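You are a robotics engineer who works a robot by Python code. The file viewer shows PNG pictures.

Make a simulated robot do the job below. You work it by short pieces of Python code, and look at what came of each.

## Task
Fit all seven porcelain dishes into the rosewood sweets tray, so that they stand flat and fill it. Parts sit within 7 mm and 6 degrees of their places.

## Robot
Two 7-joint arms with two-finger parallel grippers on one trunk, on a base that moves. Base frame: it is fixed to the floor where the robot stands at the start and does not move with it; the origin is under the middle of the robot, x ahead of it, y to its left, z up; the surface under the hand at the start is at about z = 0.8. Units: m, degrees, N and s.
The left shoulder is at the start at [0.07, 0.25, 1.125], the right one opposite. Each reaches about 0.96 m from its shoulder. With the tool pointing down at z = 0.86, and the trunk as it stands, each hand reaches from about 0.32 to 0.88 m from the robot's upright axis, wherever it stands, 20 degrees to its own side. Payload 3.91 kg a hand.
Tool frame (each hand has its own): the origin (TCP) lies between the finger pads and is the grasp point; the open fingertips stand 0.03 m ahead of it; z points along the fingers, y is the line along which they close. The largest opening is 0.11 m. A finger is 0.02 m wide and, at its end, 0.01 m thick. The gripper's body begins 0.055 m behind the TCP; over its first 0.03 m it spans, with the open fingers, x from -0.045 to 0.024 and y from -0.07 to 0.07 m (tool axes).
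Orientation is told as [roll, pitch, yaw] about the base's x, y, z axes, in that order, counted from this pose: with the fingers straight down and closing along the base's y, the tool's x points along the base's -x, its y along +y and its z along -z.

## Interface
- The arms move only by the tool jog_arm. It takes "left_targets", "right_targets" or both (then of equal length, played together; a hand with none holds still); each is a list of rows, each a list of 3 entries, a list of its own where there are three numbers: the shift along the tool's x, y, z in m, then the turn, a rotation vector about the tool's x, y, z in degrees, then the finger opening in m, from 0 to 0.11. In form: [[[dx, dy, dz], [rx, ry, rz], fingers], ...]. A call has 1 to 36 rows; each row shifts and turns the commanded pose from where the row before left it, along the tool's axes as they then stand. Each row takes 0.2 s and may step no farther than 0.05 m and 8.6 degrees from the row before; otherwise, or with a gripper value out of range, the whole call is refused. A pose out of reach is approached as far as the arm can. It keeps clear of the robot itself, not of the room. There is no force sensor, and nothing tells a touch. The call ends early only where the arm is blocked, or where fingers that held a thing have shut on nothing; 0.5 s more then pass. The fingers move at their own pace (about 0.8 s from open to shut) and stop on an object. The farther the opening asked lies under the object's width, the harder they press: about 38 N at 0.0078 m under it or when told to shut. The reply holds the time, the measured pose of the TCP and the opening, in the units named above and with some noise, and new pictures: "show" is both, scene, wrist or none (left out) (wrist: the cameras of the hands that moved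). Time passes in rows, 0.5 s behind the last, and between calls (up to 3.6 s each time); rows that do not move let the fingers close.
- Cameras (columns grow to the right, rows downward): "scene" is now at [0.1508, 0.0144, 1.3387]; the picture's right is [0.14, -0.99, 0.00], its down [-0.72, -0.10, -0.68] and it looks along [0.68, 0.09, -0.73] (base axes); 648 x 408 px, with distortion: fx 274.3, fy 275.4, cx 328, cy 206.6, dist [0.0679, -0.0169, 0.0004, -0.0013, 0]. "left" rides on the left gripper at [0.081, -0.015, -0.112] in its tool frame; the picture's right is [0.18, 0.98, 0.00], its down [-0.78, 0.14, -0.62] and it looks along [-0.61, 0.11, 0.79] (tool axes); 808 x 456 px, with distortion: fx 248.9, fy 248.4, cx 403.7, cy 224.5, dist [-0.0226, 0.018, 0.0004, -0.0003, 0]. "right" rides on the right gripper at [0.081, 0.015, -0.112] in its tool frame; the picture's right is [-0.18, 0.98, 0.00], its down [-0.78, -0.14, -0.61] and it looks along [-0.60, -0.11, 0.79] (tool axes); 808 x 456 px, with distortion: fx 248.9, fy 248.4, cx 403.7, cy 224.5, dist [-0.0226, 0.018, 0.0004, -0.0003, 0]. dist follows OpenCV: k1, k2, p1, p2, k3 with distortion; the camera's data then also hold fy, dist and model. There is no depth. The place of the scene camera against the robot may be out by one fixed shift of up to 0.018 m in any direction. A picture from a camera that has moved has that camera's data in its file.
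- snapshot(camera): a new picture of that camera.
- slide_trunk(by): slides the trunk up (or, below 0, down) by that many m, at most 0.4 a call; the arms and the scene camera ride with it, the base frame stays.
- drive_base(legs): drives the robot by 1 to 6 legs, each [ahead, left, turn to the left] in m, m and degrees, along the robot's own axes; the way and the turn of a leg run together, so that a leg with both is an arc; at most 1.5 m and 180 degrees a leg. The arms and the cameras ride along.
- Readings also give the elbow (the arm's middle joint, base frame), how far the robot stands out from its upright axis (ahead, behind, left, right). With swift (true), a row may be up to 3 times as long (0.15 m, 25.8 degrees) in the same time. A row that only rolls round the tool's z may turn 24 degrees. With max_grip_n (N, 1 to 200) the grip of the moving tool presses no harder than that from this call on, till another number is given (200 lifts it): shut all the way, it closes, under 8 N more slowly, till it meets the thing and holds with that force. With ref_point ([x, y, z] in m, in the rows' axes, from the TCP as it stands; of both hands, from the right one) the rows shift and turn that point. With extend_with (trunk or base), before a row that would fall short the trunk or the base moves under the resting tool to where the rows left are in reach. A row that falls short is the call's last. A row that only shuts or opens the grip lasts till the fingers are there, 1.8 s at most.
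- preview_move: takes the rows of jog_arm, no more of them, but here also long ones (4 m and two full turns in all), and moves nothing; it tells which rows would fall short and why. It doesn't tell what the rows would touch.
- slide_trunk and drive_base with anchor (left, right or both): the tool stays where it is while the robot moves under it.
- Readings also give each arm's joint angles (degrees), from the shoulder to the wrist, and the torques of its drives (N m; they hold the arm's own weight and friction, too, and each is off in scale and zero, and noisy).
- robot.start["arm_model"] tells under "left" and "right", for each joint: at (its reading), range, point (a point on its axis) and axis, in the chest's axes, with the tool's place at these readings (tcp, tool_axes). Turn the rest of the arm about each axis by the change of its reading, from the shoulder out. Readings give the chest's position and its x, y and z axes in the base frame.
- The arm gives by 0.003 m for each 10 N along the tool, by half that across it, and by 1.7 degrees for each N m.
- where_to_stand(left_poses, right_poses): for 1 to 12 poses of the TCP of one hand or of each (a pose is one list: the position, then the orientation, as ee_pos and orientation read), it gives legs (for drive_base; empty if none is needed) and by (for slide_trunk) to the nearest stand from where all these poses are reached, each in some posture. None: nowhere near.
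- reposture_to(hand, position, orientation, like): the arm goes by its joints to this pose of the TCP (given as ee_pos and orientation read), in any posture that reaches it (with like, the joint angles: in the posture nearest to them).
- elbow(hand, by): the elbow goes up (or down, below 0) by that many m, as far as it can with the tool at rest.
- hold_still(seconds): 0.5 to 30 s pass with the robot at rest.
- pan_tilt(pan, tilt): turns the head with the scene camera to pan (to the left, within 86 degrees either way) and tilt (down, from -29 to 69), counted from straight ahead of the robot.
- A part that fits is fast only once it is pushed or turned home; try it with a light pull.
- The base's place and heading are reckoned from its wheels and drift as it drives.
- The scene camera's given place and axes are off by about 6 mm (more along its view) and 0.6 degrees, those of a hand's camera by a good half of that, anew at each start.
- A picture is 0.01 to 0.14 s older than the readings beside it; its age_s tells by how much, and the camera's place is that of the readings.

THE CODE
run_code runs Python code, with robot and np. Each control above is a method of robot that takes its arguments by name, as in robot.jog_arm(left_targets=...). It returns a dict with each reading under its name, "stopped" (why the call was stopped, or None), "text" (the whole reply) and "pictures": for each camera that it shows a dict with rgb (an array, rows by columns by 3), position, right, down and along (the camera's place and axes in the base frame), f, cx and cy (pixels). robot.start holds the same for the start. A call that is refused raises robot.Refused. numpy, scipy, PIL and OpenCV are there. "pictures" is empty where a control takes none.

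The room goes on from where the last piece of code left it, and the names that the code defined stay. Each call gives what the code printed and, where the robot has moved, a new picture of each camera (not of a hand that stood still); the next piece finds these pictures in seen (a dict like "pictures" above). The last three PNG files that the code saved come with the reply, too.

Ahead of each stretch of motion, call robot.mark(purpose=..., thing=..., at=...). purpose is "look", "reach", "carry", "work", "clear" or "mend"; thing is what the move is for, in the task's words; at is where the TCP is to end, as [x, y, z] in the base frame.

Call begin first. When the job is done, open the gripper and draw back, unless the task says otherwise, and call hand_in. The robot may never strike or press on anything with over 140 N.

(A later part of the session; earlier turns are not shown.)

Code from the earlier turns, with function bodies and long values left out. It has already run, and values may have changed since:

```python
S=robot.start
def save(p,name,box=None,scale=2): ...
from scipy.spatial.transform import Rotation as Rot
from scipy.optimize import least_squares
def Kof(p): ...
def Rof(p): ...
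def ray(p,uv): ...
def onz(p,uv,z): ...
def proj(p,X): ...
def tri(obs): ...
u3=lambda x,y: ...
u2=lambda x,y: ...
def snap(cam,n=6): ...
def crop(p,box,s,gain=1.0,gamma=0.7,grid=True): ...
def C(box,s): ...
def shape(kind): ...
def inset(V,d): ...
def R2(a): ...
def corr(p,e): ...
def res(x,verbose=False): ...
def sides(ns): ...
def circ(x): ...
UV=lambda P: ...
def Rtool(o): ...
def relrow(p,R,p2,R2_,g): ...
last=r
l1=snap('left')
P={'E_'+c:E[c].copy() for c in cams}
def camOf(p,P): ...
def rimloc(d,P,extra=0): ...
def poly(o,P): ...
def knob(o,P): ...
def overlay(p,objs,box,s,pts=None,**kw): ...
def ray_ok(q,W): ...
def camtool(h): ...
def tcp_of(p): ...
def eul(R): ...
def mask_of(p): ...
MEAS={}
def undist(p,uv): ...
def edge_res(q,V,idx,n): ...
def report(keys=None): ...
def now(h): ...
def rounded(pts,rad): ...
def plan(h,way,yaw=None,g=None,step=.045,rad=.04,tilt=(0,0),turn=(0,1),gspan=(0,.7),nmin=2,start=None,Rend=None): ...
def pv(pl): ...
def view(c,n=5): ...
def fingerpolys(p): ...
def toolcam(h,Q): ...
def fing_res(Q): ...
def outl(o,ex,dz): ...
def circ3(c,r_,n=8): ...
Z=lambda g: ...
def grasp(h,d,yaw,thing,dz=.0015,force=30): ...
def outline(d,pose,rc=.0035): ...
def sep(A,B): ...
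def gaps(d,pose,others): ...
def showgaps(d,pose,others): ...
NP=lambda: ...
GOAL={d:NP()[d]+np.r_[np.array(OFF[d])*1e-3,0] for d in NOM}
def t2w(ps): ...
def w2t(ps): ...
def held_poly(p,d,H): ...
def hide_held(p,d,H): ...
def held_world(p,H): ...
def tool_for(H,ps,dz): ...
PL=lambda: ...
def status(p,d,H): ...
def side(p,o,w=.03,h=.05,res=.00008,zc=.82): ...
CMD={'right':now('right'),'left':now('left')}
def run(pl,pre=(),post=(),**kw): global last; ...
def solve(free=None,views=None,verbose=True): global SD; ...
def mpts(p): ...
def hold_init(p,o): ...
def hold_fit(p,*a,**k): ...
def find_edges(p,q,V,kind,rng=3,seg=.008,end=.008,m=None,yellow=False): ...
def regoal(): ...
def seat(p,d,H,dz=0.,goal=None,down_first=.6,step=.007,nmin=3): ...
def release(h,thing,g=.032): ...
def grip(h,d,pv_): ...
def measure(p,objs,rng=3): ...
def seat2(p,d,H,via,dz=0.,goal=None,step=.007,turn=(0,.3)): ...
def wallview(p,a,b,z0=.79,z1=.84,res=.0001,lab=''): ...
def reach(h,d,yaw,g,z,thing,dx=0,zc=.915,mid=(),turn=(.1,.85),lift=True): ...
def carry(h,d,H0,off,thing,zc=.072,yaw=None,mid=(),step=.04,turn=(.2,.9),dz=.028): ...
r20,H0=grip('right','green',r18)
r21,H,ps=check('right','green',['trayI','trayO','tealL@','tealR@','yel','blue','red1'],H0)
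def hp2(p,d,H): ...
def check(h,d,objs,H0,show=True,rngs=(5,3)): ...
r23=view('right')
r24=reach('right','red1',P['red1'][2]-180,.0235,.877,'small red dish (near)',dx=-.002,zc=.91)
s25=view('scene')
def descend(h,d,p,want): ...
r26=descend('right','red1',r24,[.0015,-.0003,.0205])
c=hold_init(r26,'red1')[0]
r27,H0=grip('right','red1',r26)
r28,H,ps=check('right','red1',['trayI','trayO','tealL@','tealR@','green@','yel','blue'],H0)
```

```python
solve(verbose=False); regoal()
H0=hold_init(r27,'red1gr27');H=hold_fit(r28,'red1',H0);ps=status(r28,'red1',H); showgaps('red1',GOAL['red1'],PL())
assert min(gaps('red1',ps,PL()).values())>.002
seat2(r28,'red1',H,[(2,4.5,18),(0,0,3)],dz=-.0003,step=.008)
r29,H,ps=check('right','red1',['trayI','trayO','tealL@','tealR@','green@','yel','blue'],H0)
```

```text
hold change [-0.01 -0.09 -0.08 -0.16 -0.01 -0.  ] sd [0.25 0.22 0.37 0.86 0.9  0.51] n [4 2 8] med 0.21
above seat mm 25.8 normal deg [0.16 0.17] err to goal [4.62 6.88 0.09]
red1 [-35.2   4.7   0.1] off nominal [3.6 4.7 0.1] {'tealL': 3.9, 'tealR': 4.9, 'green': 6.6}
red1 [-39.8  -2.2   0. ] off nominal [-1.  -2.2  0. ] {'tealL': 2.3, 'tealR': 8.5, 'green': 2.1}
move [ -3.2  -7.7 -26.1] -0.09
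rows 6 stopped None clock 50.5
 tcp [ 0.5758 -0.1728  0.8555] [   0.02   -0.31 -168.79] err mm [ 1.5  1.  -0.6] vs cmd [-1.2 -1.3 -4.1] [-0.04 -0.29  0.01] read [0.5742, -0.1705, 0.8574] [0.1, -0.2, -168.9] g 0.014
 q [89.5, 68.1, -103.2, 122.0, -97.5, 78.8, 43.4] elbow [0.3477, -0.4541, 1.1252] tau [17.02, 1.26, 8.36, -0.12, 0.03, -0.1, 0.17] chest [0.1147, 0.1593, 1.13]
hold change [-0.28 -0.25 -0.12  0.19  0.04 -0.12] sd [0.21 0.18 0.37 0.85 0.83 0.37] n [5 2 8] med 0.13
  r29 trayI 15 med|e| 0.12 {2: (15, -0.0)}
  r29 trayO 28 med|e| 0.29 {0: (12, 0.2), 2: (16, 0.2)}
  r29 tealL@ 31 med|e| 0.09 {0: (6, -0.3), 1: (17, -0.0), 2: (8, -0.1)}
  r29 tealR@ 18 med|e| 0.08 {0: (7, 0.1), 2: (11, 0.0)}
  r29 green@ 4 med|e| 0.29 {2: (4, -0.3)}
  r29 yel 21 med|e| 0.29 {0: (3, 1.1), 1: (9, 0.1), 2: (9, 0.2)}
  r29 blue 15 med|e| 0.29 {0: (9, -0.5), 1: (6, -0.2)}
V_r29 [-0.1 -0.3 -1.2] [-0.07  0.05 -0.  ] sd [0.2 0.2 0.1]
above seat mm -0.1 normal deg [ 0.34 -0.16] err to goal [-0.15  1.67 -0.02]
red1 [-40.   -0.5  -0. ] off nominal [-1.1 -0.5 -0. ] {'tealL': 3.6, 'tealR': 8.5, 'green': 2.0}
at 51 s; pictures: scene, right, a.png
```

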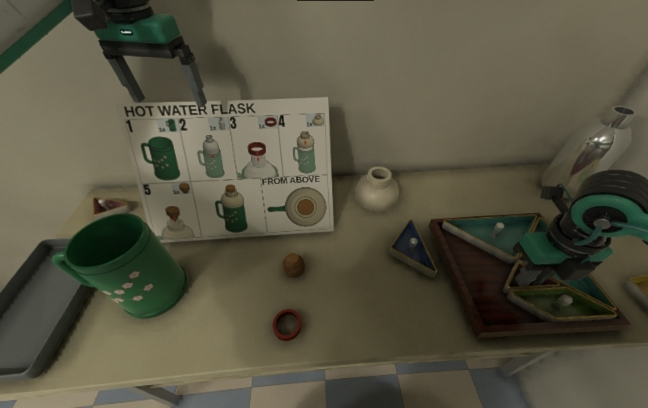

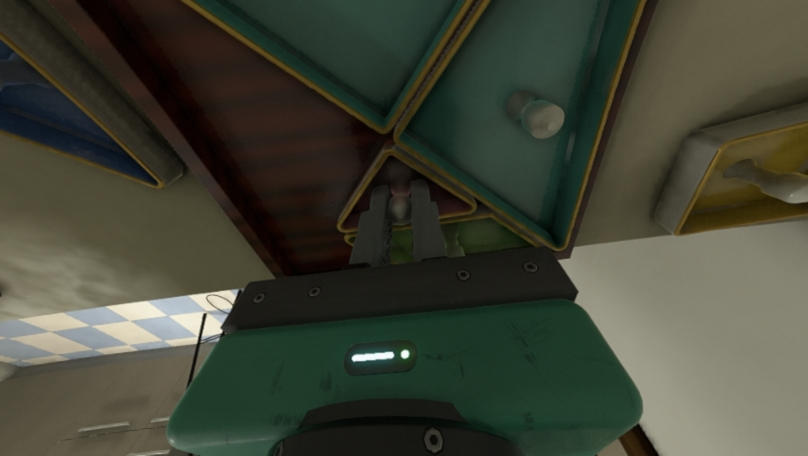

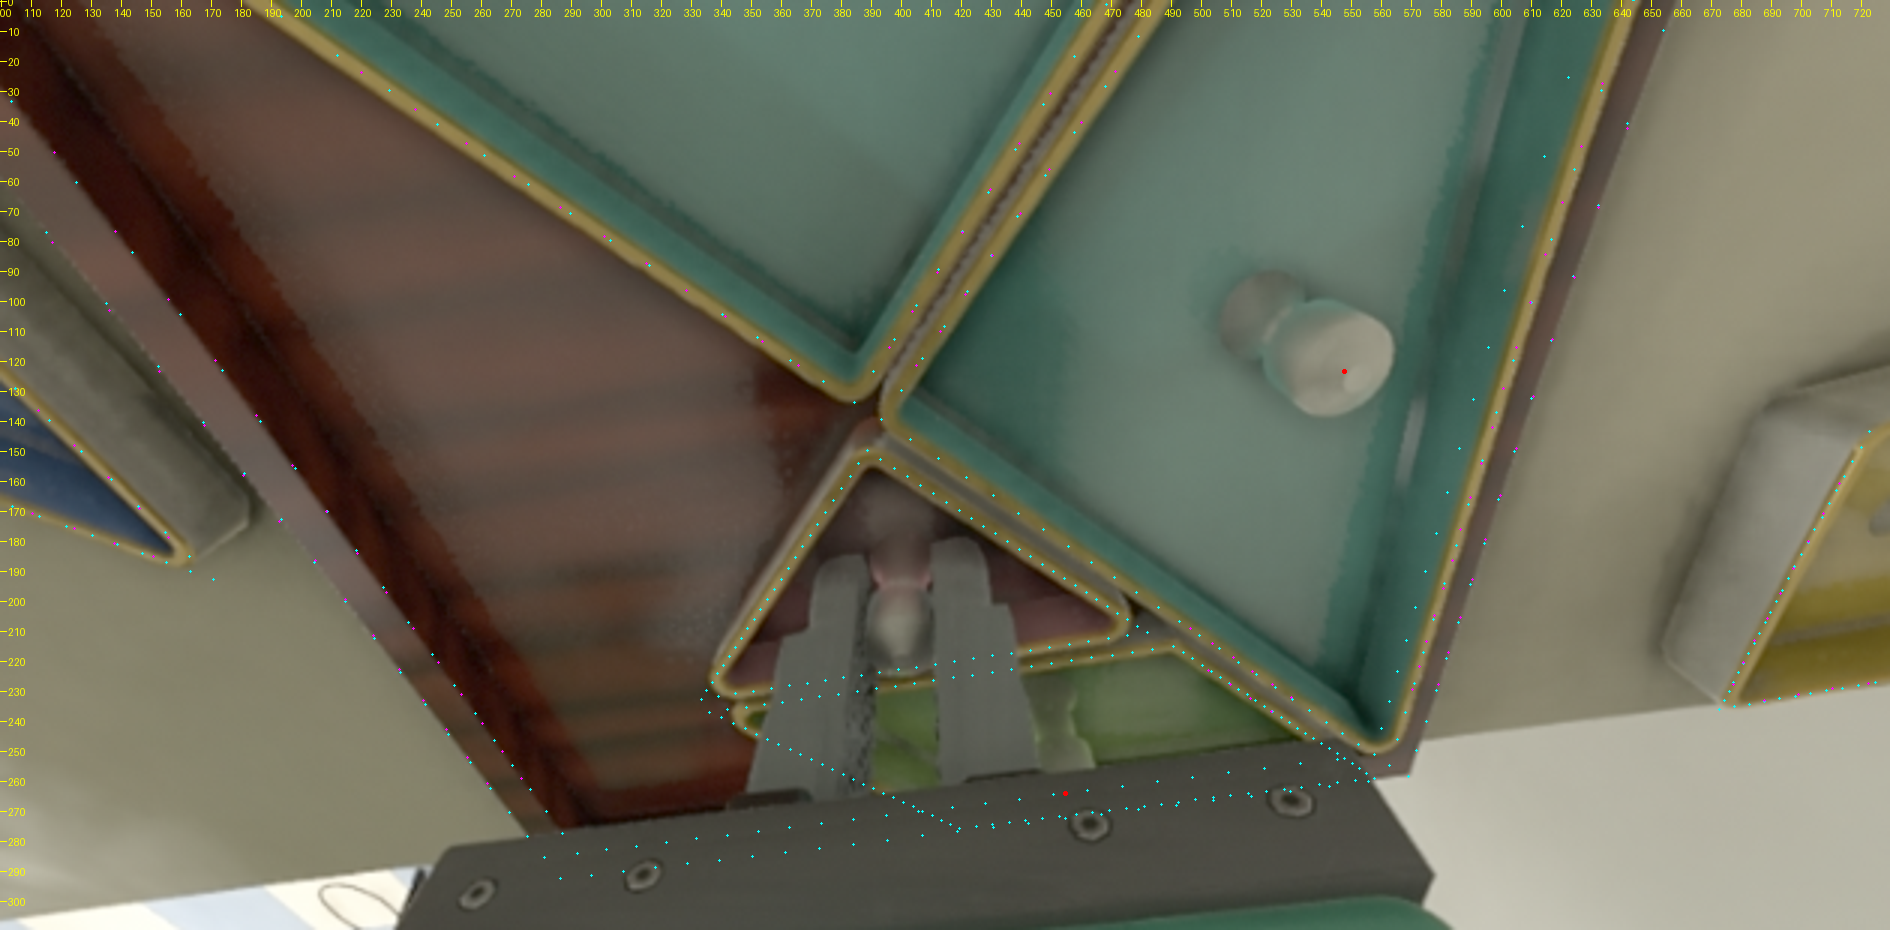

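```python
P['red1@']=t2w(ps)
release('right','small red dish (near)',.0215)
r30=view('right'); P['V_r30']=P['V_r29'].copy(); measure(r30,['trayI','trayO','tealL@','tealR@','green@','red1@','yel','blue'],3)
r31=reach('right','blue',-95,.03,.8395,'blue dish',zc=.91,turn=(.15,.85))
s32=view('scene')
measure(r31,['blue','trayO','trayI'],4); solve(verbose=['r30','r31'])
report(['E_right','tray','trayS','dishS','zrim','floor','V_r30','V_r31']); regoal()
for d in PL(): showgaps(d,PL()[d],PL())
print('dish in tool',hold_init(r31,'blue')[0])
overlay(r31,['blue','trayO','red1@','green@','tealR@'],(100,0,730,310),3,gamma=.6).save('a.png')
```

```text
rows 1 stopped None clock 51.1
 tcp [ 0.5741 -0.1733  0.8567] [   0.05   -0.16 -168.8 ] err mm [-1.7 -0.5  1.2] vs cmd [-2.9 -1.8 -2.9] [-0.   -0.14  0.01] read [0.5739, -0.1702, 0.8575] [0.0, -0.1, -168.9] g 0.0218
 q [89.5, 68.1, -103.1, 122.1, -97.6, 78.6, 43.5] elbow [0.3477, -0.4541, 1.1252] tau [17.7, 1.08, 8.2, -0.28, 0.2, -0.01, 0.09] chest [0.1146, 0.1593, 1.1301]
every row is in reach
rows 16 stopped None clock 54.7
 tcp [0.6413 0.0353 0.8413] [  0.24  -0.28 -95.09] err mm [2.  1.6 1.8] vs cmd [-0.9 -0.2 -1.3] [ 0.08 -0.23 -0.08] read [0.6413, 0.0361, 0.8415] [0.1, -0.2, -95.1] g 0.0308
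 q [87.4, 35.2, -101.5, 108.5, -96.7, 78.4, -10.7] elbow [0.5153, -0.3051, 1.1092] tau [24.59, 1.6, 8.73, 0.0, 0.04, -0.15, 0.16] chest [0.1148, 0.1613, 1.1299]
  r30 trayI 15 med|e| 0.12 {2: (15, -0.1)}
  r30 trayO 22 med|e| 0.32 {0: (7, 0.1), 2: (15, -0.2)}
  r30 tealL@ 38 med|e| 0.08 {0: (17, -0.0), 1: (17, 0.0), 2: (4, -0.2)}
  r30 tealR@ 11 med|e| 0.07 {2: (11, 0.1)}
  r30 green@ 5 med|e| 0.32 {2: (4, -0.3), 3: (1, -0.6)}
  r30 red1@ 7 med|e| 0.11 {0: (1, -0.1), 1: (1, -0.3), 2: (5, -0.0)}
  r30 yel 15 med|e| 0.12 {0: (3, 0.4), 1: (9, 0.1), 2: (3, 0.1)}
  r30 blue 14 med|e| 0.19 {0: (9, -0.3), 1: (5, -0.2)}
  r31 blue 24 med|e| 0.11 {0: (4, 0.1), 1: (8, 0.1), 2: (12, 0.0)}
E_right [ 2.2 -3.  -5.6] [ 0.01 -0.13 -0.08] sd [0.2 0.5 0.8]
tray [ 0.616  -0.1641 11.4425] sd [0.0003 0.0003 0.0806]
trayS [0.2329 0.2549 0.8253] sd [0.0003 0.0003 0.0009]
dishS [0.2335 0.0026] sd [0.0009 0.0001]
zrim [0.8204] sd [0.0009]
floor [0.0145] sd [0.0002]
V_r30 [-0.7 -1.4 -0.9] [-0.01 -0.03 -0.01] sd [0.4 0.4 0.3]
V_r31 [-0.2 -0.8  1. ] [ 0.04 -0.01  0.01] sd [0.5 0.5 0.6]
tealL [  0.2 -78.5  89.8] off nominal [ 0.2 -0.9 -0.2] {'far': 7.7, 'near': 7.9, 'right': -0.0, 'tealR': 3.0, 'green': 2.9, 'red1': 4.0}
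tealR [ 78.6  -0.2 180. ] off nominal [ 0.9 -0.2  0. ] {'far': 0.2, 'left': 8.0, 'right': 7.6, 'tealL': 3.0, 'red1': 8.4}
green [-88.1 -30.1  89.8] off nominal [-0.8 -1.  -0.2] {'near': 0.2, 'right': 7.0, 'tealL': 2.9, 'red1': 1.8}
red1 [-40.    0.1   0.1] off nominal [-1.2  0.1  0.1] {'tealL': 4.0, 'tealR': 8.4, 'green': 1.8}
dish in tool [-0.0018 -0.0018  0.0196]
at 55 s; pictures: scene, right, a.png
```

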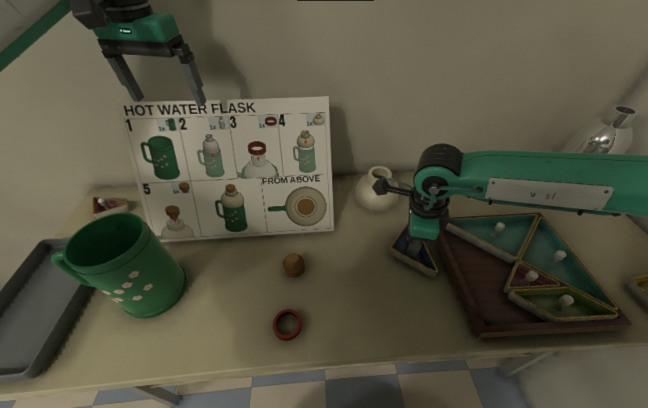

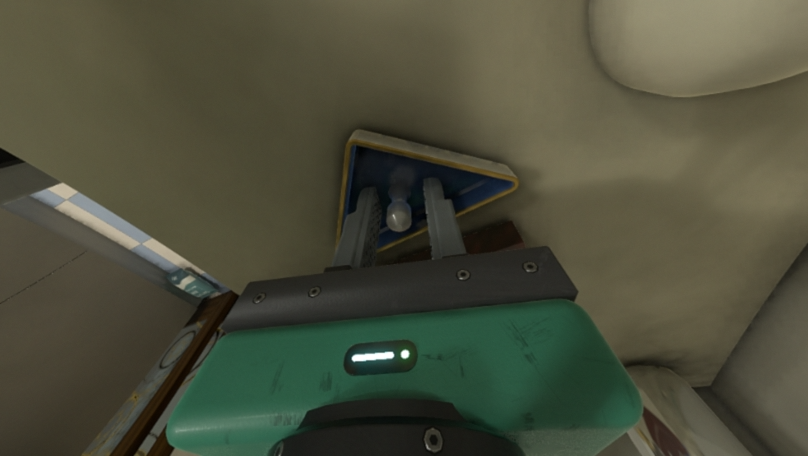

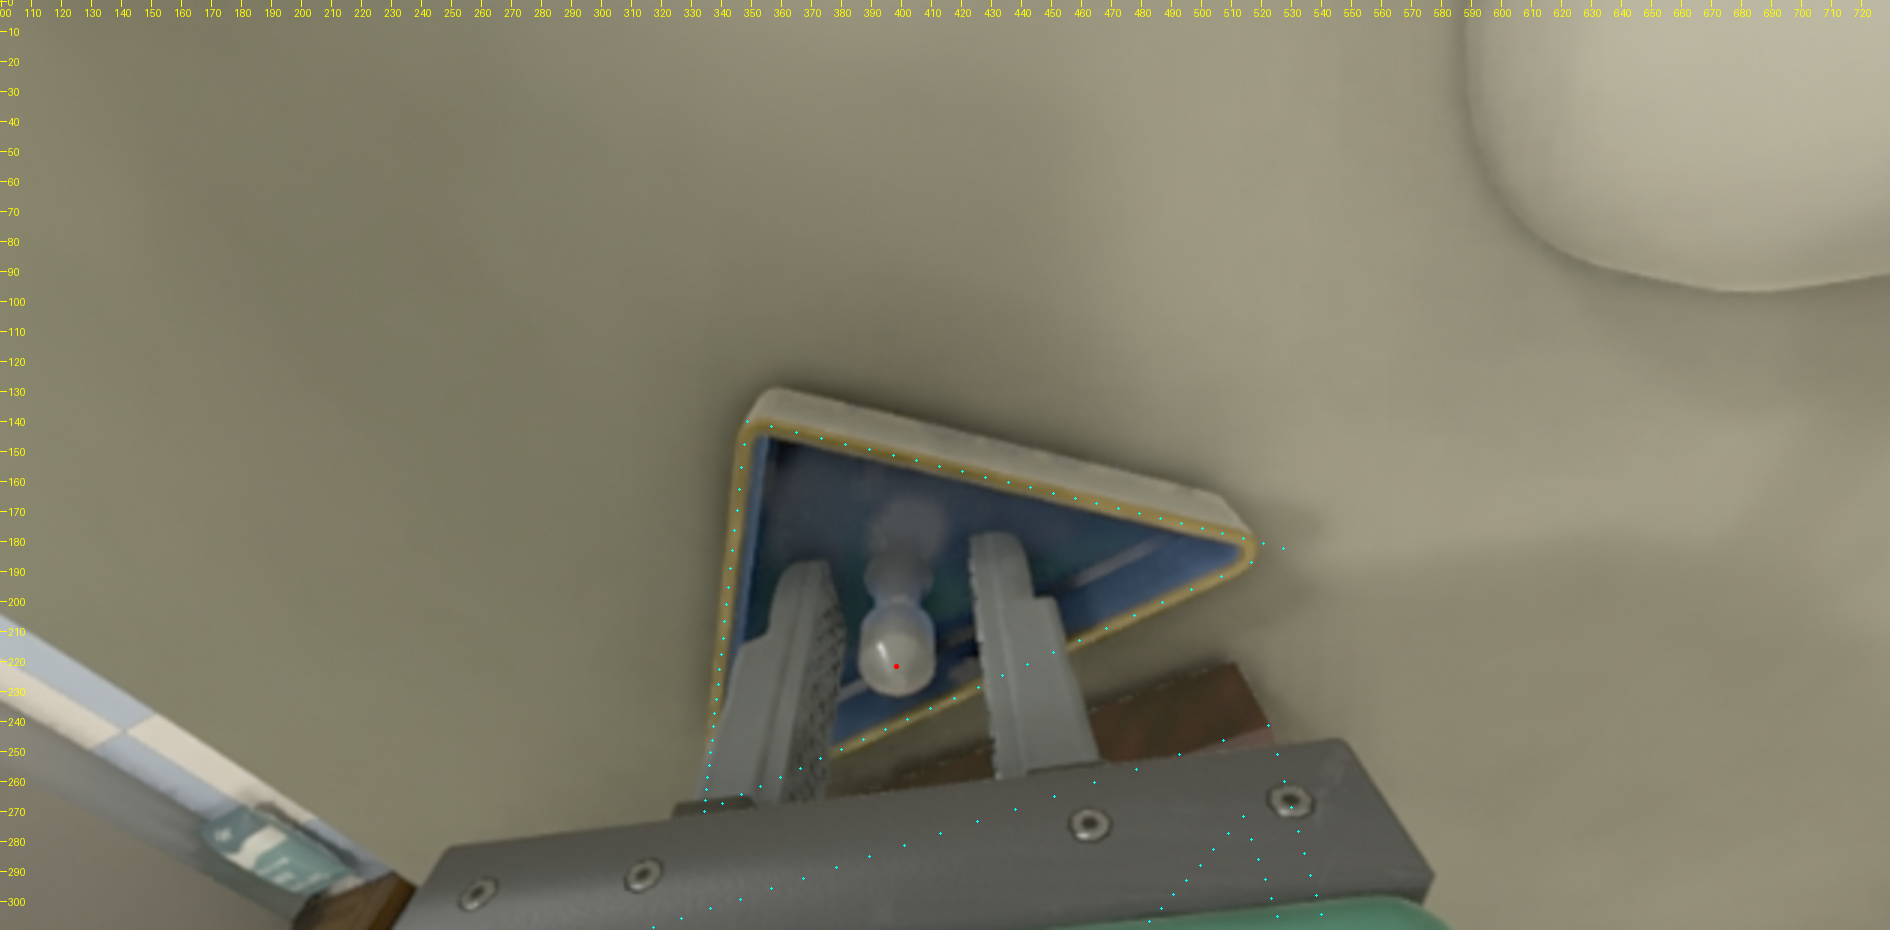

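```python
r33,H0=grip('right','blue',r31)
assert .011<last['right_grip_width']<.017
carry('right','blue',H0,(1.5,-1.5),'blue dish',yaw=-55,zc=.06,turn=(.22,.92))
r34,H,ps=check('right','blue',['trayI','trayO','tealL@','tealR@','green@','red1@'],H0)
```

```text
rows 1 stopped None clock 55.3
 tcp [0.6397 0.0352 0.8405] [ -0.17   0.02 -95.09] err mm [-1.6 -0.2 -0.8] vs cmd [-2.5 -0.4 -2.1] [-0.33  0.06 -0.08] read [0.6407, 0.0365, 0.8414] [-0.1, 0.0, -95.1] g 0.0141
 q [87.3, 35.4, -101.4, 108.5, -96.4, 78.3, -11.1] elbow [0.5166, -0.3063, 1.1129] tau [24.8, 2.29, 8.88, -0.06, 0.08, -0.22, 0.06] chest [0.1148, 0.1612, 1.1299]
  r33 bluegr33 26 med|e| 0.18 {0: (8, -0.1), 1: (6, -0.5), 2: (12, -0.1)}
in hand [-0.0012  0.0001  0.0188] dish moved [0.0003 0.0004 0.2442]
hover [ 0.5248 -0.1031  0.8817] [ -0.1724   0.0576 -54.6723]
every row is in reach
rows 11 stopped None clock 58.0
 tcp [ 0.5254 -0.1039  0.8827] [  0.07  -0.07 -54.65] err mm [ 0.6 -0.8  1. ] vs cmd [-1.8 -1.1 -0.7] [ 0.03  0.13 -0.06] read [0.5249, -0.1023, 0.8827] [0.1, 0.0, -54.7] g 0.0141
 q [92.1, 63.1, -103.3, 132.8, -97.4, 80.8, -55.2] elbow [0.3761, -0.4408, 1.1373] tau [17.63, 2.02, 7.53, 0.23, 0.07, -0.11, 0.14] chest [0.1138, 0.1603, 1.1313]
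hold change [-0.04  0.02  0.14  0.51 -0.33 -0.43] sd [0.15 0.18 0.3  0.52 0.62 0.25] n [12 10 16] med 0.08
  r34 trayI 21 med|e| 0.13 {2: (21, -0.1)}
  r34 trayO 34 med|e| 0.15 {2: (23, 0.1), 3: (11, 0.0)}
  r34 tealR@ 18 med|e| 0.22 {1: (9, -0.2), 2: (9, -0.2)}
V_r34 [ 0.1 -1.1  0.2] [ 0.03  0.   -0.02] sd [0.5 0.5 0.3]
above seat mm 28.0 normal deg [0.31 0.18] err to goal [ 1.84 -1.67 -0.39]
blue [-76.5  76.7 134.6] off nominal [ 1.1 -1.  -0.4] {'near': 1.9, 'left': 1.9, 'green': 1.3, 'red1': 6.7}
at 58 s; pictures: scene, right, a.png
```

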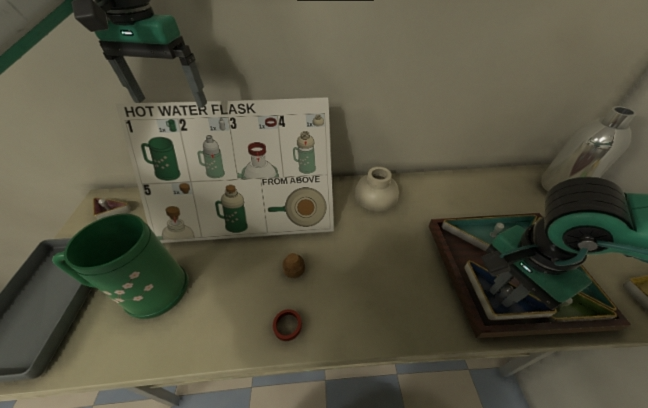

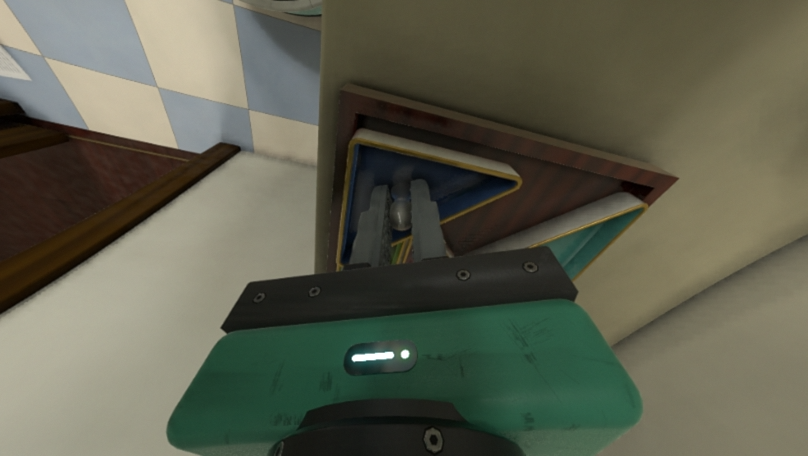

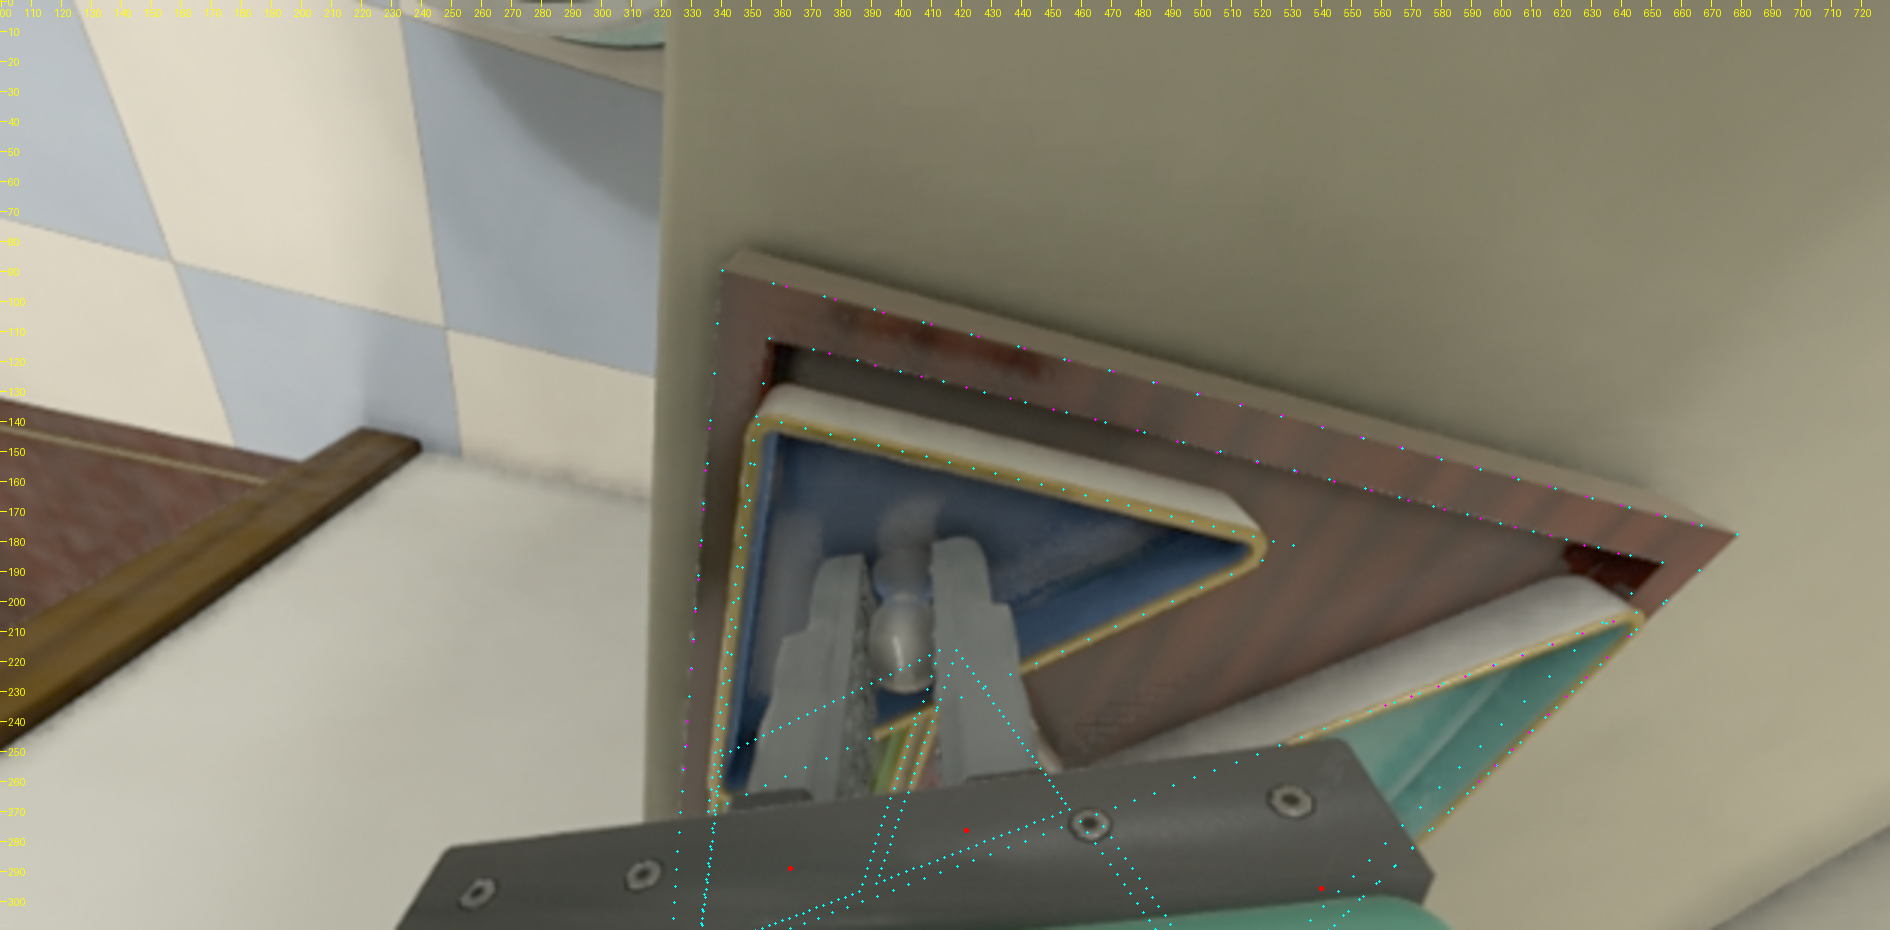

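```python
OB4=['trayI','trayO','tealL@','tealR@','green@','red1@']
seat2(r34,'blue',H,[(-.3,.3,24)],dz=.016,goal=GOAL['blue']+[.0012,-.0012,0],step=.007)
r35,H,ps=check('right','blue',OB4,H0)
g=gaps('blue',ps,PL()); zz=held_world(r35,H)[0][2]-P['zrim'][0]-P['floor'][0]
if min(g['near'],g['left'])>.0009 and zz<.0185:
    e=(ps-GOAL['blue'])[:2]*1e3
    seat2(r35,'blue',H,[(max(e[0],1.2),min(e[1],-1.2),9),(0,0,2.5)],dz=-.0003,step=.007)
    r36,H,ps=check('right','blue',OB4,H0)
```

```text
move [ -0.7   0.3 -12. ] 0.39
rows 4 stopped None clock 59.2
 tcp [ 0.5254 -0.1034  0.869 ] [  0.05  -0.05 -54.27] err mm [ 0.8  0.2 -1.8] vs cmd [-1.1 -0.8 -2.5] [ 0.01  0.15 -0.06] read [0.5234, -0.1021, 0.8694] [0.1, 0.0, -54.1] g 0.0141
 q [90.6, 62.9, -104.0, 132.5, -99.2, 79.8, -55.5] elbow [0.3767, -0.4382, 1.1276] tau [17.43, 1.49, 7.56, -0.18, 0.06, -0.24, 0.1] chest [0.1137, 0.1602, 1.1313]
hold change [-0.02  0.02  0.11  0.51 -0.3  -0.45] sd [0.16 0.18 0.3  0.54 0.64 0.28] n [11 10 14] med 0.09
  r35 trayI 13 med|e| 0.16 {2: (13, -0.2)}
  r35 trayO 33 med|e| 0.18 {2: (23, 0.1), 3: (10, -0.1)}
  r35 tealR@ 16 med|e| 0.22 {1: (9, -0.1), 2: (7, -0.3)}
V_r35 [-0.8 -0.3 -0.6] [ 0.01  0.01 -0.08] sd [0.5 0.5 0.3]
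above seat mm 15.4 normal deg [0.32 0.23] err to goal [ 1.23 -1.51  0.03]
blue [-77.1  76.8 135. ] off nominal [ 0.5 -0.8  0. ] {'near': 1.7, 'left': 2.0, 'green': 1.6, 'red1': 7.2}
move [ -1.5   1.2 -15.7] -0.03
rows 4 stopped None clock 60.4
 tcp [ 0.523  -0.1022  0.8547] [  0.03   0.02 -54.27] err mm [-0.9 -0.   1.4] vs cmd [-2.  -0.9 -1.1] [-0.01  0.23 -0.04] read [0.5239, -0.102, 0.8558] [0.0, 0.0, -54.1] g 0.0141
 q [89.0, 62.4, -104.7, 132.0, -101.1, 78.7, -55.1] elbow [0.382, -0.4366, 1.1252] tau [15.08, 0.7, 6.05, -0.45, -0.02, -0.45, 0.1] chest [0.1135, 0.1604, 1.1314]
hold change [-0.15  0.01  0.18  0.42 -0.52 -0.25] sd [0.21 0.18 0.31 0.53 0.68 0.28] n [12 10  9] med 0.09
  r36 trayI 10 med|e| 0.26 {2: (10, -0.3)}
  r36 trayO 34 med|e| 0.20 {2: (23, 0.2), 3: (11, -0.0)}
  r36 tealR@ 16 med|e| 0.18 {1: (9, -0.2), 2: (7, -0.2)}
V_r36 [ 0.4  0.3 -0.5] [-0.03  0.08 -0.06] sd [0.5 0.4 0.3]
above seat mm 1.4 normal deg [ 0.44 -0.01] err to goal [ 0.54 -0.2   0.25]
blue [-77.8  78.1 135.2] off nominal [-0.2  0.5  0.2] {'near': 0.9, 'left': 0.4, 'green': 2.7, 'red1': 8.6}
at 60 s; pictures: scene, right, a.png
```

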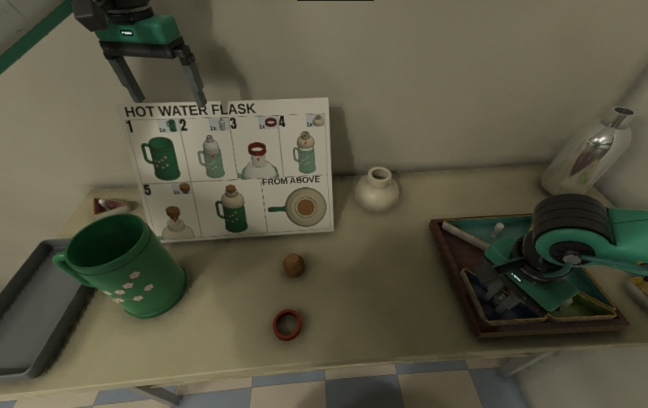

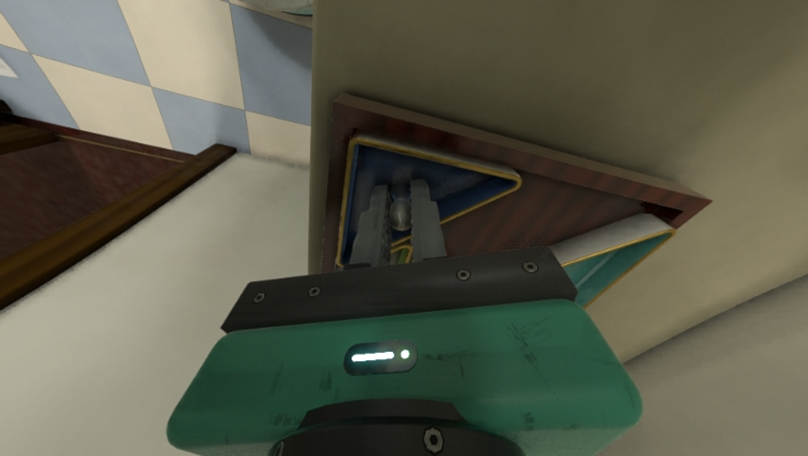

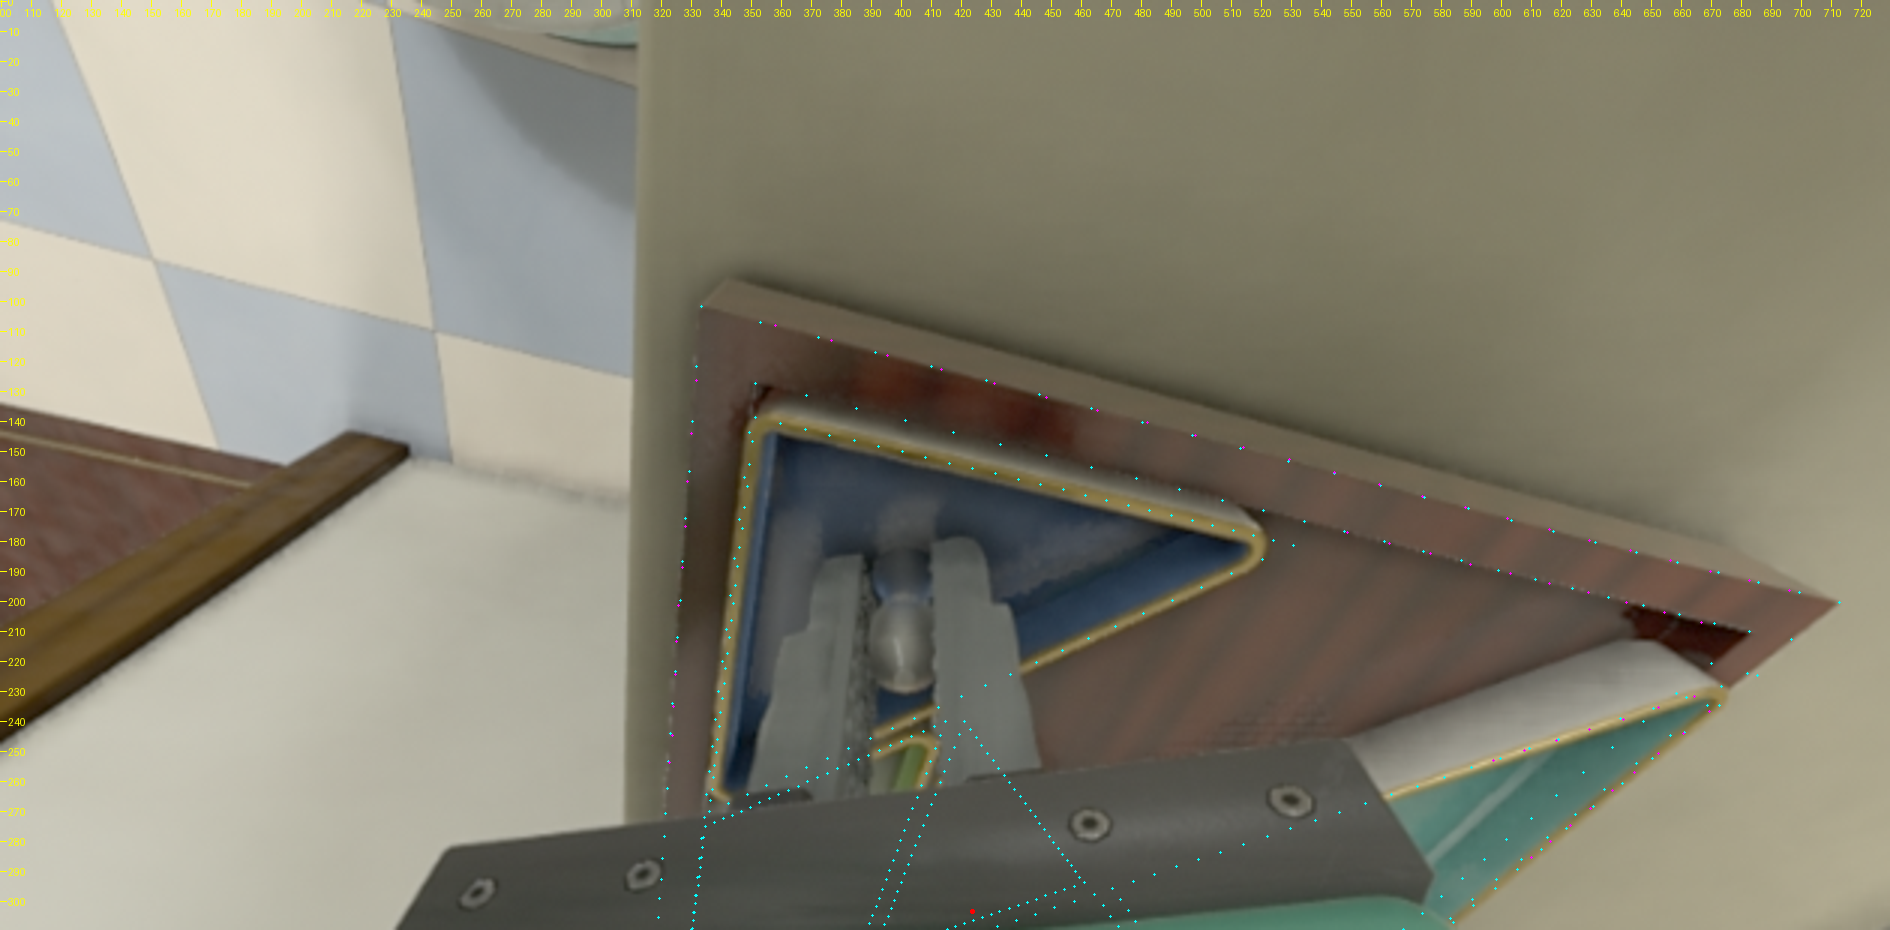

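```python
AM=S['arm_model']
def fk(h,q,chest=None):
    m=AM[h];R=np.eye(3);t=np.zeros(3);pts=[]
    for i in range(7):
        a=np.array(m['axis'][i]);a/=np.linalg.norm(a);c=np.array(m['point'][i]);pts.append(R@c+t)
        Ri=Rot.from_rotvec(a*np.radians(q[i]-m['at'][i])).as_matrix(); t=t+R@(c-Ri@c);R=R@Ri
    ch=np.array(last['chest position']) if chest is None else chest; A=np.array(last['chest axes']).T
    return A@(R@m['tcp']+t)+ch,A@R@np.array(m['tool_axes']).T,np.array(pts)@A.T+ch
def ik(h,pos,yaw,ez,q0,chest=None):
    def f(q):
        t,R,pts=fk(h,q,chest);return np.r_[(t-pos)*1e3,Rot.from_matrix(R@Rtool([0,0,yaw]).T).as_rotvec(degrees=True)*3,(pts[3][2]-ez)*100]
    s=least_squares(f,q0);return s.x,np.abs(s.fun[:6]).max(),fk(h,s.x,chest)[2][3]
ql=np.array(last['left_joint angles']);print(ql,fk('left',ql)[0],last['left_ee_pos'],last['left_elbow'],now('left')[0])
w=t2w(GOAL['red2']);print(w,P['red2'])
for nm,pos,yw,q7 in(('pick',np.r_[P['red2'][:2],.84],P['red2'][2]-180,0),('place',np.r_[w[:2],.855],w[2]+180,170)):
    for ez in(.95,1.0,1.05,1.1,1.15,1.2,1.25,1.28):
        q,e,el=ik('left',pos,yw,ez,np.r_[ql[:6],q7]);print(nm,ez,q.round(0),round(e,2),el)
pL,RL=now('left'); k=P['red2']; y0=k[2]-180; y1=w[2]+180
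poses=[(pL,RL)]+[(np.array(a),Rtool([0,0,b])) for a,b in(([k[0],k[1],1.09],y0),([k[0],k[1],.84],y0),([k[0],k[1],1.06],y0),([.60,.45,1.06],30),([w[0],w[1],.92],y1),([w[0],w[1],.855],y1))]
print(robot.preview_move(left_targets=[relrow(*poses[i],*poses[i+1],.024) for i in range(6)])['text'])
```

```text
[  92.4   52.9  -67.3   89.6   91.4 -114.5   37.2] [0.7151 0.5281 1.1154] [0.7202, 0.529, 1.1122] [0.4384, 0.7152, 1.1505] [0.7218 0.5283 1.1126]
[  0.6557  -0.0563 -78.5575] [  0.6741   0.7867 173.2783]
pick 0.95 [  32.   56.  -12.   76.   56. -104.  -12.] 0.0 [0.3155 0.7392 0.95  ]
pick 1.0 [ 38.  64. -29.  76.  68. -96.  -7.] 0.0 [0.3054 0.7659 1.    ]
pick 1.05 [ 52.  71. -53.  76.  78. -88.  -5.] 0.0 [0.3042 0.781  1.05  ]
pick 1.1 [ 76.  73. -86.  76.  88. -79.  -4.] 0.0 [0.3103 0.7865 1.1   ]
pick 1.15 [ 101.   71. -122.   76.   99.  -71.   -4.] 0.0 [0.3237 0.7825 1.15  ]
pick 1.2 [ 118.   65. -149.   76.  111.  -62.   -7.] 0.0 [0.3456 0.7674 1.2   ]
pick 1.25 [ 125.   55. -170.   76.  129.  -52.  -14.] 0.0 [0.3806 0.7349 1.25  ]
pick 1.28 [ 126.   46. -183.   76.  148.  -45.  -24.] 0.0 [0.4161 0.6965 1.28  ]
place 0.95 [  60.  -18.  -61.   65.   45. -107.  169.] 0.0 [0.508 0.27  0.95 ]
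place 1.0 [ 69. -14. -75.  65.  63. -98. 176.] 0.0 [0.5392 0.2926 1.    ]
place 1.05 [ 78. -13. -87.  65.  77. -90. 179.] 0.0 [0.5562 0.3006 1.05  ]
place 1.1 [ 86. -13. -98.  65.  89. -81. 180.] 0.0 [0.5629 0.2982 1.1   ]
place 1.15 [  94.  -15. -110.   65.  103.  -73.  179.] 0.0 [0.5601 0.2859 1.15  ]
place 1.2 [ 102.  -19. -122.   65.  119.  -64.  175.] 0.0 [0.5455 0.2617 1.2   ]
place 1.25 [ 112.  -27. -139.   65.  143.  -54.  165.] 0.0 [0.5094 0.2154 1.25  ]
place 1.28 [ 121.  -40. -159.   65.  180.  -49.  146.] 0.04 [0.4473 0.1476 1.2738]
every row is in reach
at 60 s; pictures: scene
```

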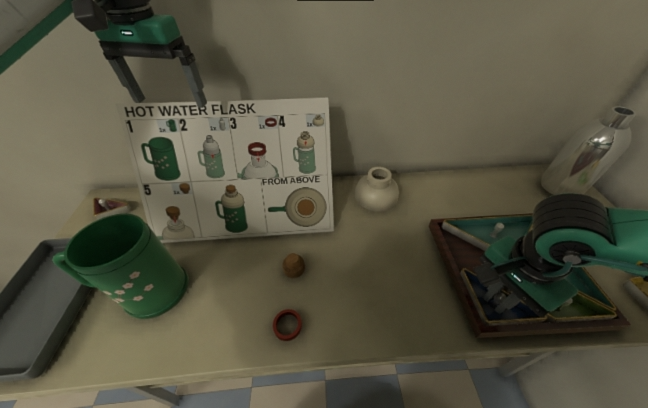

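```python
P['blue@']=t2w(ps)
release('right','blue dish',.028)
r37=view('right'); P['V_r37']=P['V_r36'].copy(); measure(r37,OB4+['blue@'],3)
r38=reach('right','yel',-54,.032,.8405,'yellow dish',zc=.915)
s39=view('scene'); measure(s39,OB4+['blue@'],1.8)
measure(r38,['yel','trayO','tealL@'],4); solve(verbose=['r37','r38','s39']); regoal()
for d in PL(): showgaps(d,PL()[d],PL())
print('yellow in tool',hold_init(r38,'yel')[0])
k=P['red2']; CMD['left']=now('left'); xy=k[:2]+R2(k[2])@[-.0015,0]
pl=plan('left',[[xy[0],xy[1],1.105],[xy[0],xy[1],.882]],yaw=k[2]-184,g=.0225,rad=.11,step=.044,gspan=(0,.6))
print(np.array([r[0] for r in pl['rows']]).cumsum(0).round(3))
t=pv(pl);print(t); assert t.startswith('every')
robot.mark(purpose='reach',thing='small red dish (far, beside the card)',at=[float(xy[0]),float(xy[1]),.84])
run(pl); l40=view('left')
overlay(l40,['red2']+fingerpolys(l40),(310,110,500,280),7,gamma=.6).save('a.png')
overlay(l1,fingerpolys(l1),(225,145,565,290),5,gamma=.6).save('b.png')
overlay(s39,OB4+['blue@'],(420,195,648,345),7,gamma=.55).save('c.png')
```

```text
rows 1 stopped None clock 61.0
 tcp [ 0.5236 -0.1026  0.8535] [ -0.09   0.08 -54.19] err mm [ 0.7 -0.4 -1.1] vs cmd [-1.4 -1.3 -2.3] [-0.13  0.28  0.04] read [0.5236, -0.1013, 0.854] [0.0, 0.1, -54.1] g 0.0282
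 q [88.8, 62.4, -104.8, 132.0, -101.3, 78.6, -55.1] elbow [0.3806, -0.4371, 1.1213] tau [16.9, 2.14, 7.13, 0.99, 0.07, -0.14, 0.13] chest [0.1138, 0.1603, 1.1312]
every row is in reach
rows 13 stopped None clock 64.4
 tcp [ 0.5864 -0.4167  0.8394] [  0.17   0.19 -54.11] err mm [-0.8 -1.5 -1.1] vs cmd [-2.  -2.7 -4.5] [ 0.08  0.43 -0.07] read [0.5857, -0.4149, 0.8398] [0.1, 0.2, -54.3] g 0.0312
 q [83.4, 85.3, -97.8, 99.8, -92.9, 75.8, -111.0] elbow [0.2332, -0.4885, 1.1231] tau [14.21, 4.4, 9.09, -0.61, 0.2, -0.08, 0.13] chest [0.1142, 0.1592, 1.1314]
  r37 trayI 10 med|e| 0.20 {2: (10, -0.2)}
  r37 trayO 33 med|e| 0.16 {2: (23, 0.1), 3: (10, -0.1)}
  r37 tealR@ 16 med|e| 0.11 {1: (9, -0.1), 2: (7, -0.1)}
  r37 blue@ 18 med|e| 0.20 {0: (4, 0.9), 1: (8, 0.1), 2: (6, 0.1)}
  s39 trayI 5 med|e| 0.07 {2: (5, 0.1)}
  s39 trayO 27 med|e| 0.10 {2: (13, 0.1), 3: (14, -0.0)}
  s39 tealL@ 34 med|e| 0.23 {0: (4, 2.1), 1: (21, 0.3), 2: (9, -0.1)}
  s39 tealR@ 24 med|e| 0.24 {0: (6, -0.4), 1: (3, 1.2), 2: (15, 0.1)}
  s39 green@ 28 med|e| 0.21 {0: (4, -0.5), 1: (10, 0.2), 2: (6, -0.2), 3: (8, -0.2)}
  s39 red1@ 13 med|e| 0.28 {0: (6, -0.0), 1: (4, -0.4), 2: (3, -0.3)}
  s39 blue@ 27 med|e| 0.16 {0: (10, -0.2), 1: (7, -0.1), 2: (10, -0.1)}
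  r38 yel 15 med|e| 0.31 {0: (4, -0.2), 1: (2, 0.0), 2: (5, -0.2), 3: (4, 0.7)}
tealL [  0.2 -78.5  89.8] off nominal [ 0.2 -0.9 -0.2] {'far': 7.8, 'near': 7.9, 'right': -0.1, 'tealR': 3.0, 'green': 2.9, 'red1': 4.1}
tealR [ 78.4  -0.3 180. ] off nominal [ 0.8 -0.3  0. ] {'far': 0.3, 'left': 8.1, 'right': 7.5, 'tealL': 3.0, 'red1': 7.8}
green [-88.3 -30.2  89.8] off nominal [-1.  -1.1 -0.2] {'near': -0.0, 'right': 6.8, 'tealL': 2.9, 'red1': 2.6, 'blue': 1.3}
red1 [-39.5   0.6  -0.2] off nominal [-0.7  0.6 -0.2] {'tealL': 4.1, 'tealR': 7.8, 'green': 2.6, 'blue': 7.7}
blue [-77.3  77.3 135.6] off nominal [ 0.3 -0.3  0.6] {'near': 1.1, 'left': 0.8, 'green': 1.3, 'red1': 7.7}
yellow in tool [-0.0008  0.0008  0.0181]
[[0.001 0.008 0.   ]
 [0.006 0.033 0.001]
 [0.014 0.074 0.003]
 [0.023 0.115 0.004]
 [0.032 0.156 0.006]
 [0.042 0.196 0.014]
 [0.051 0.23  0.036]
 [0.056 0.249 0.073]
 [0.058 0.255 0.114]
 [0.058 0.255 0.156]
 [0.058 0.255 0.198]
 [0.058 0.255 0.223]
 [0.058 0.255 0.232]]
every row is in reach
rows 13 stopped None clock 68.1
 tcp [0.673  0.7876 0.8831] [  0.07   0.14 -10.28] err mm [-2.4  1.1  1.1] vs cmd [-2.4  1.1  1.1] [0.07 0.14 0.42] read [0.6735, 0.7879, 0.8809] [0.0, 0.0, -10.3] g 0.0228
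 q [82.4, 75.3, -88.2, 78.8, 89.2, -84.2, -6.6] elbow [0.3014, 0.7933, 1.1109] tau [17.07, 2.81, 13.15, -1.3, -0.01, 0.04, -0.03] chest [0.1132, 0.1603, 1.1259]
at 68 s; pictures: scene, right, left, a.png, b.png, c.png
```

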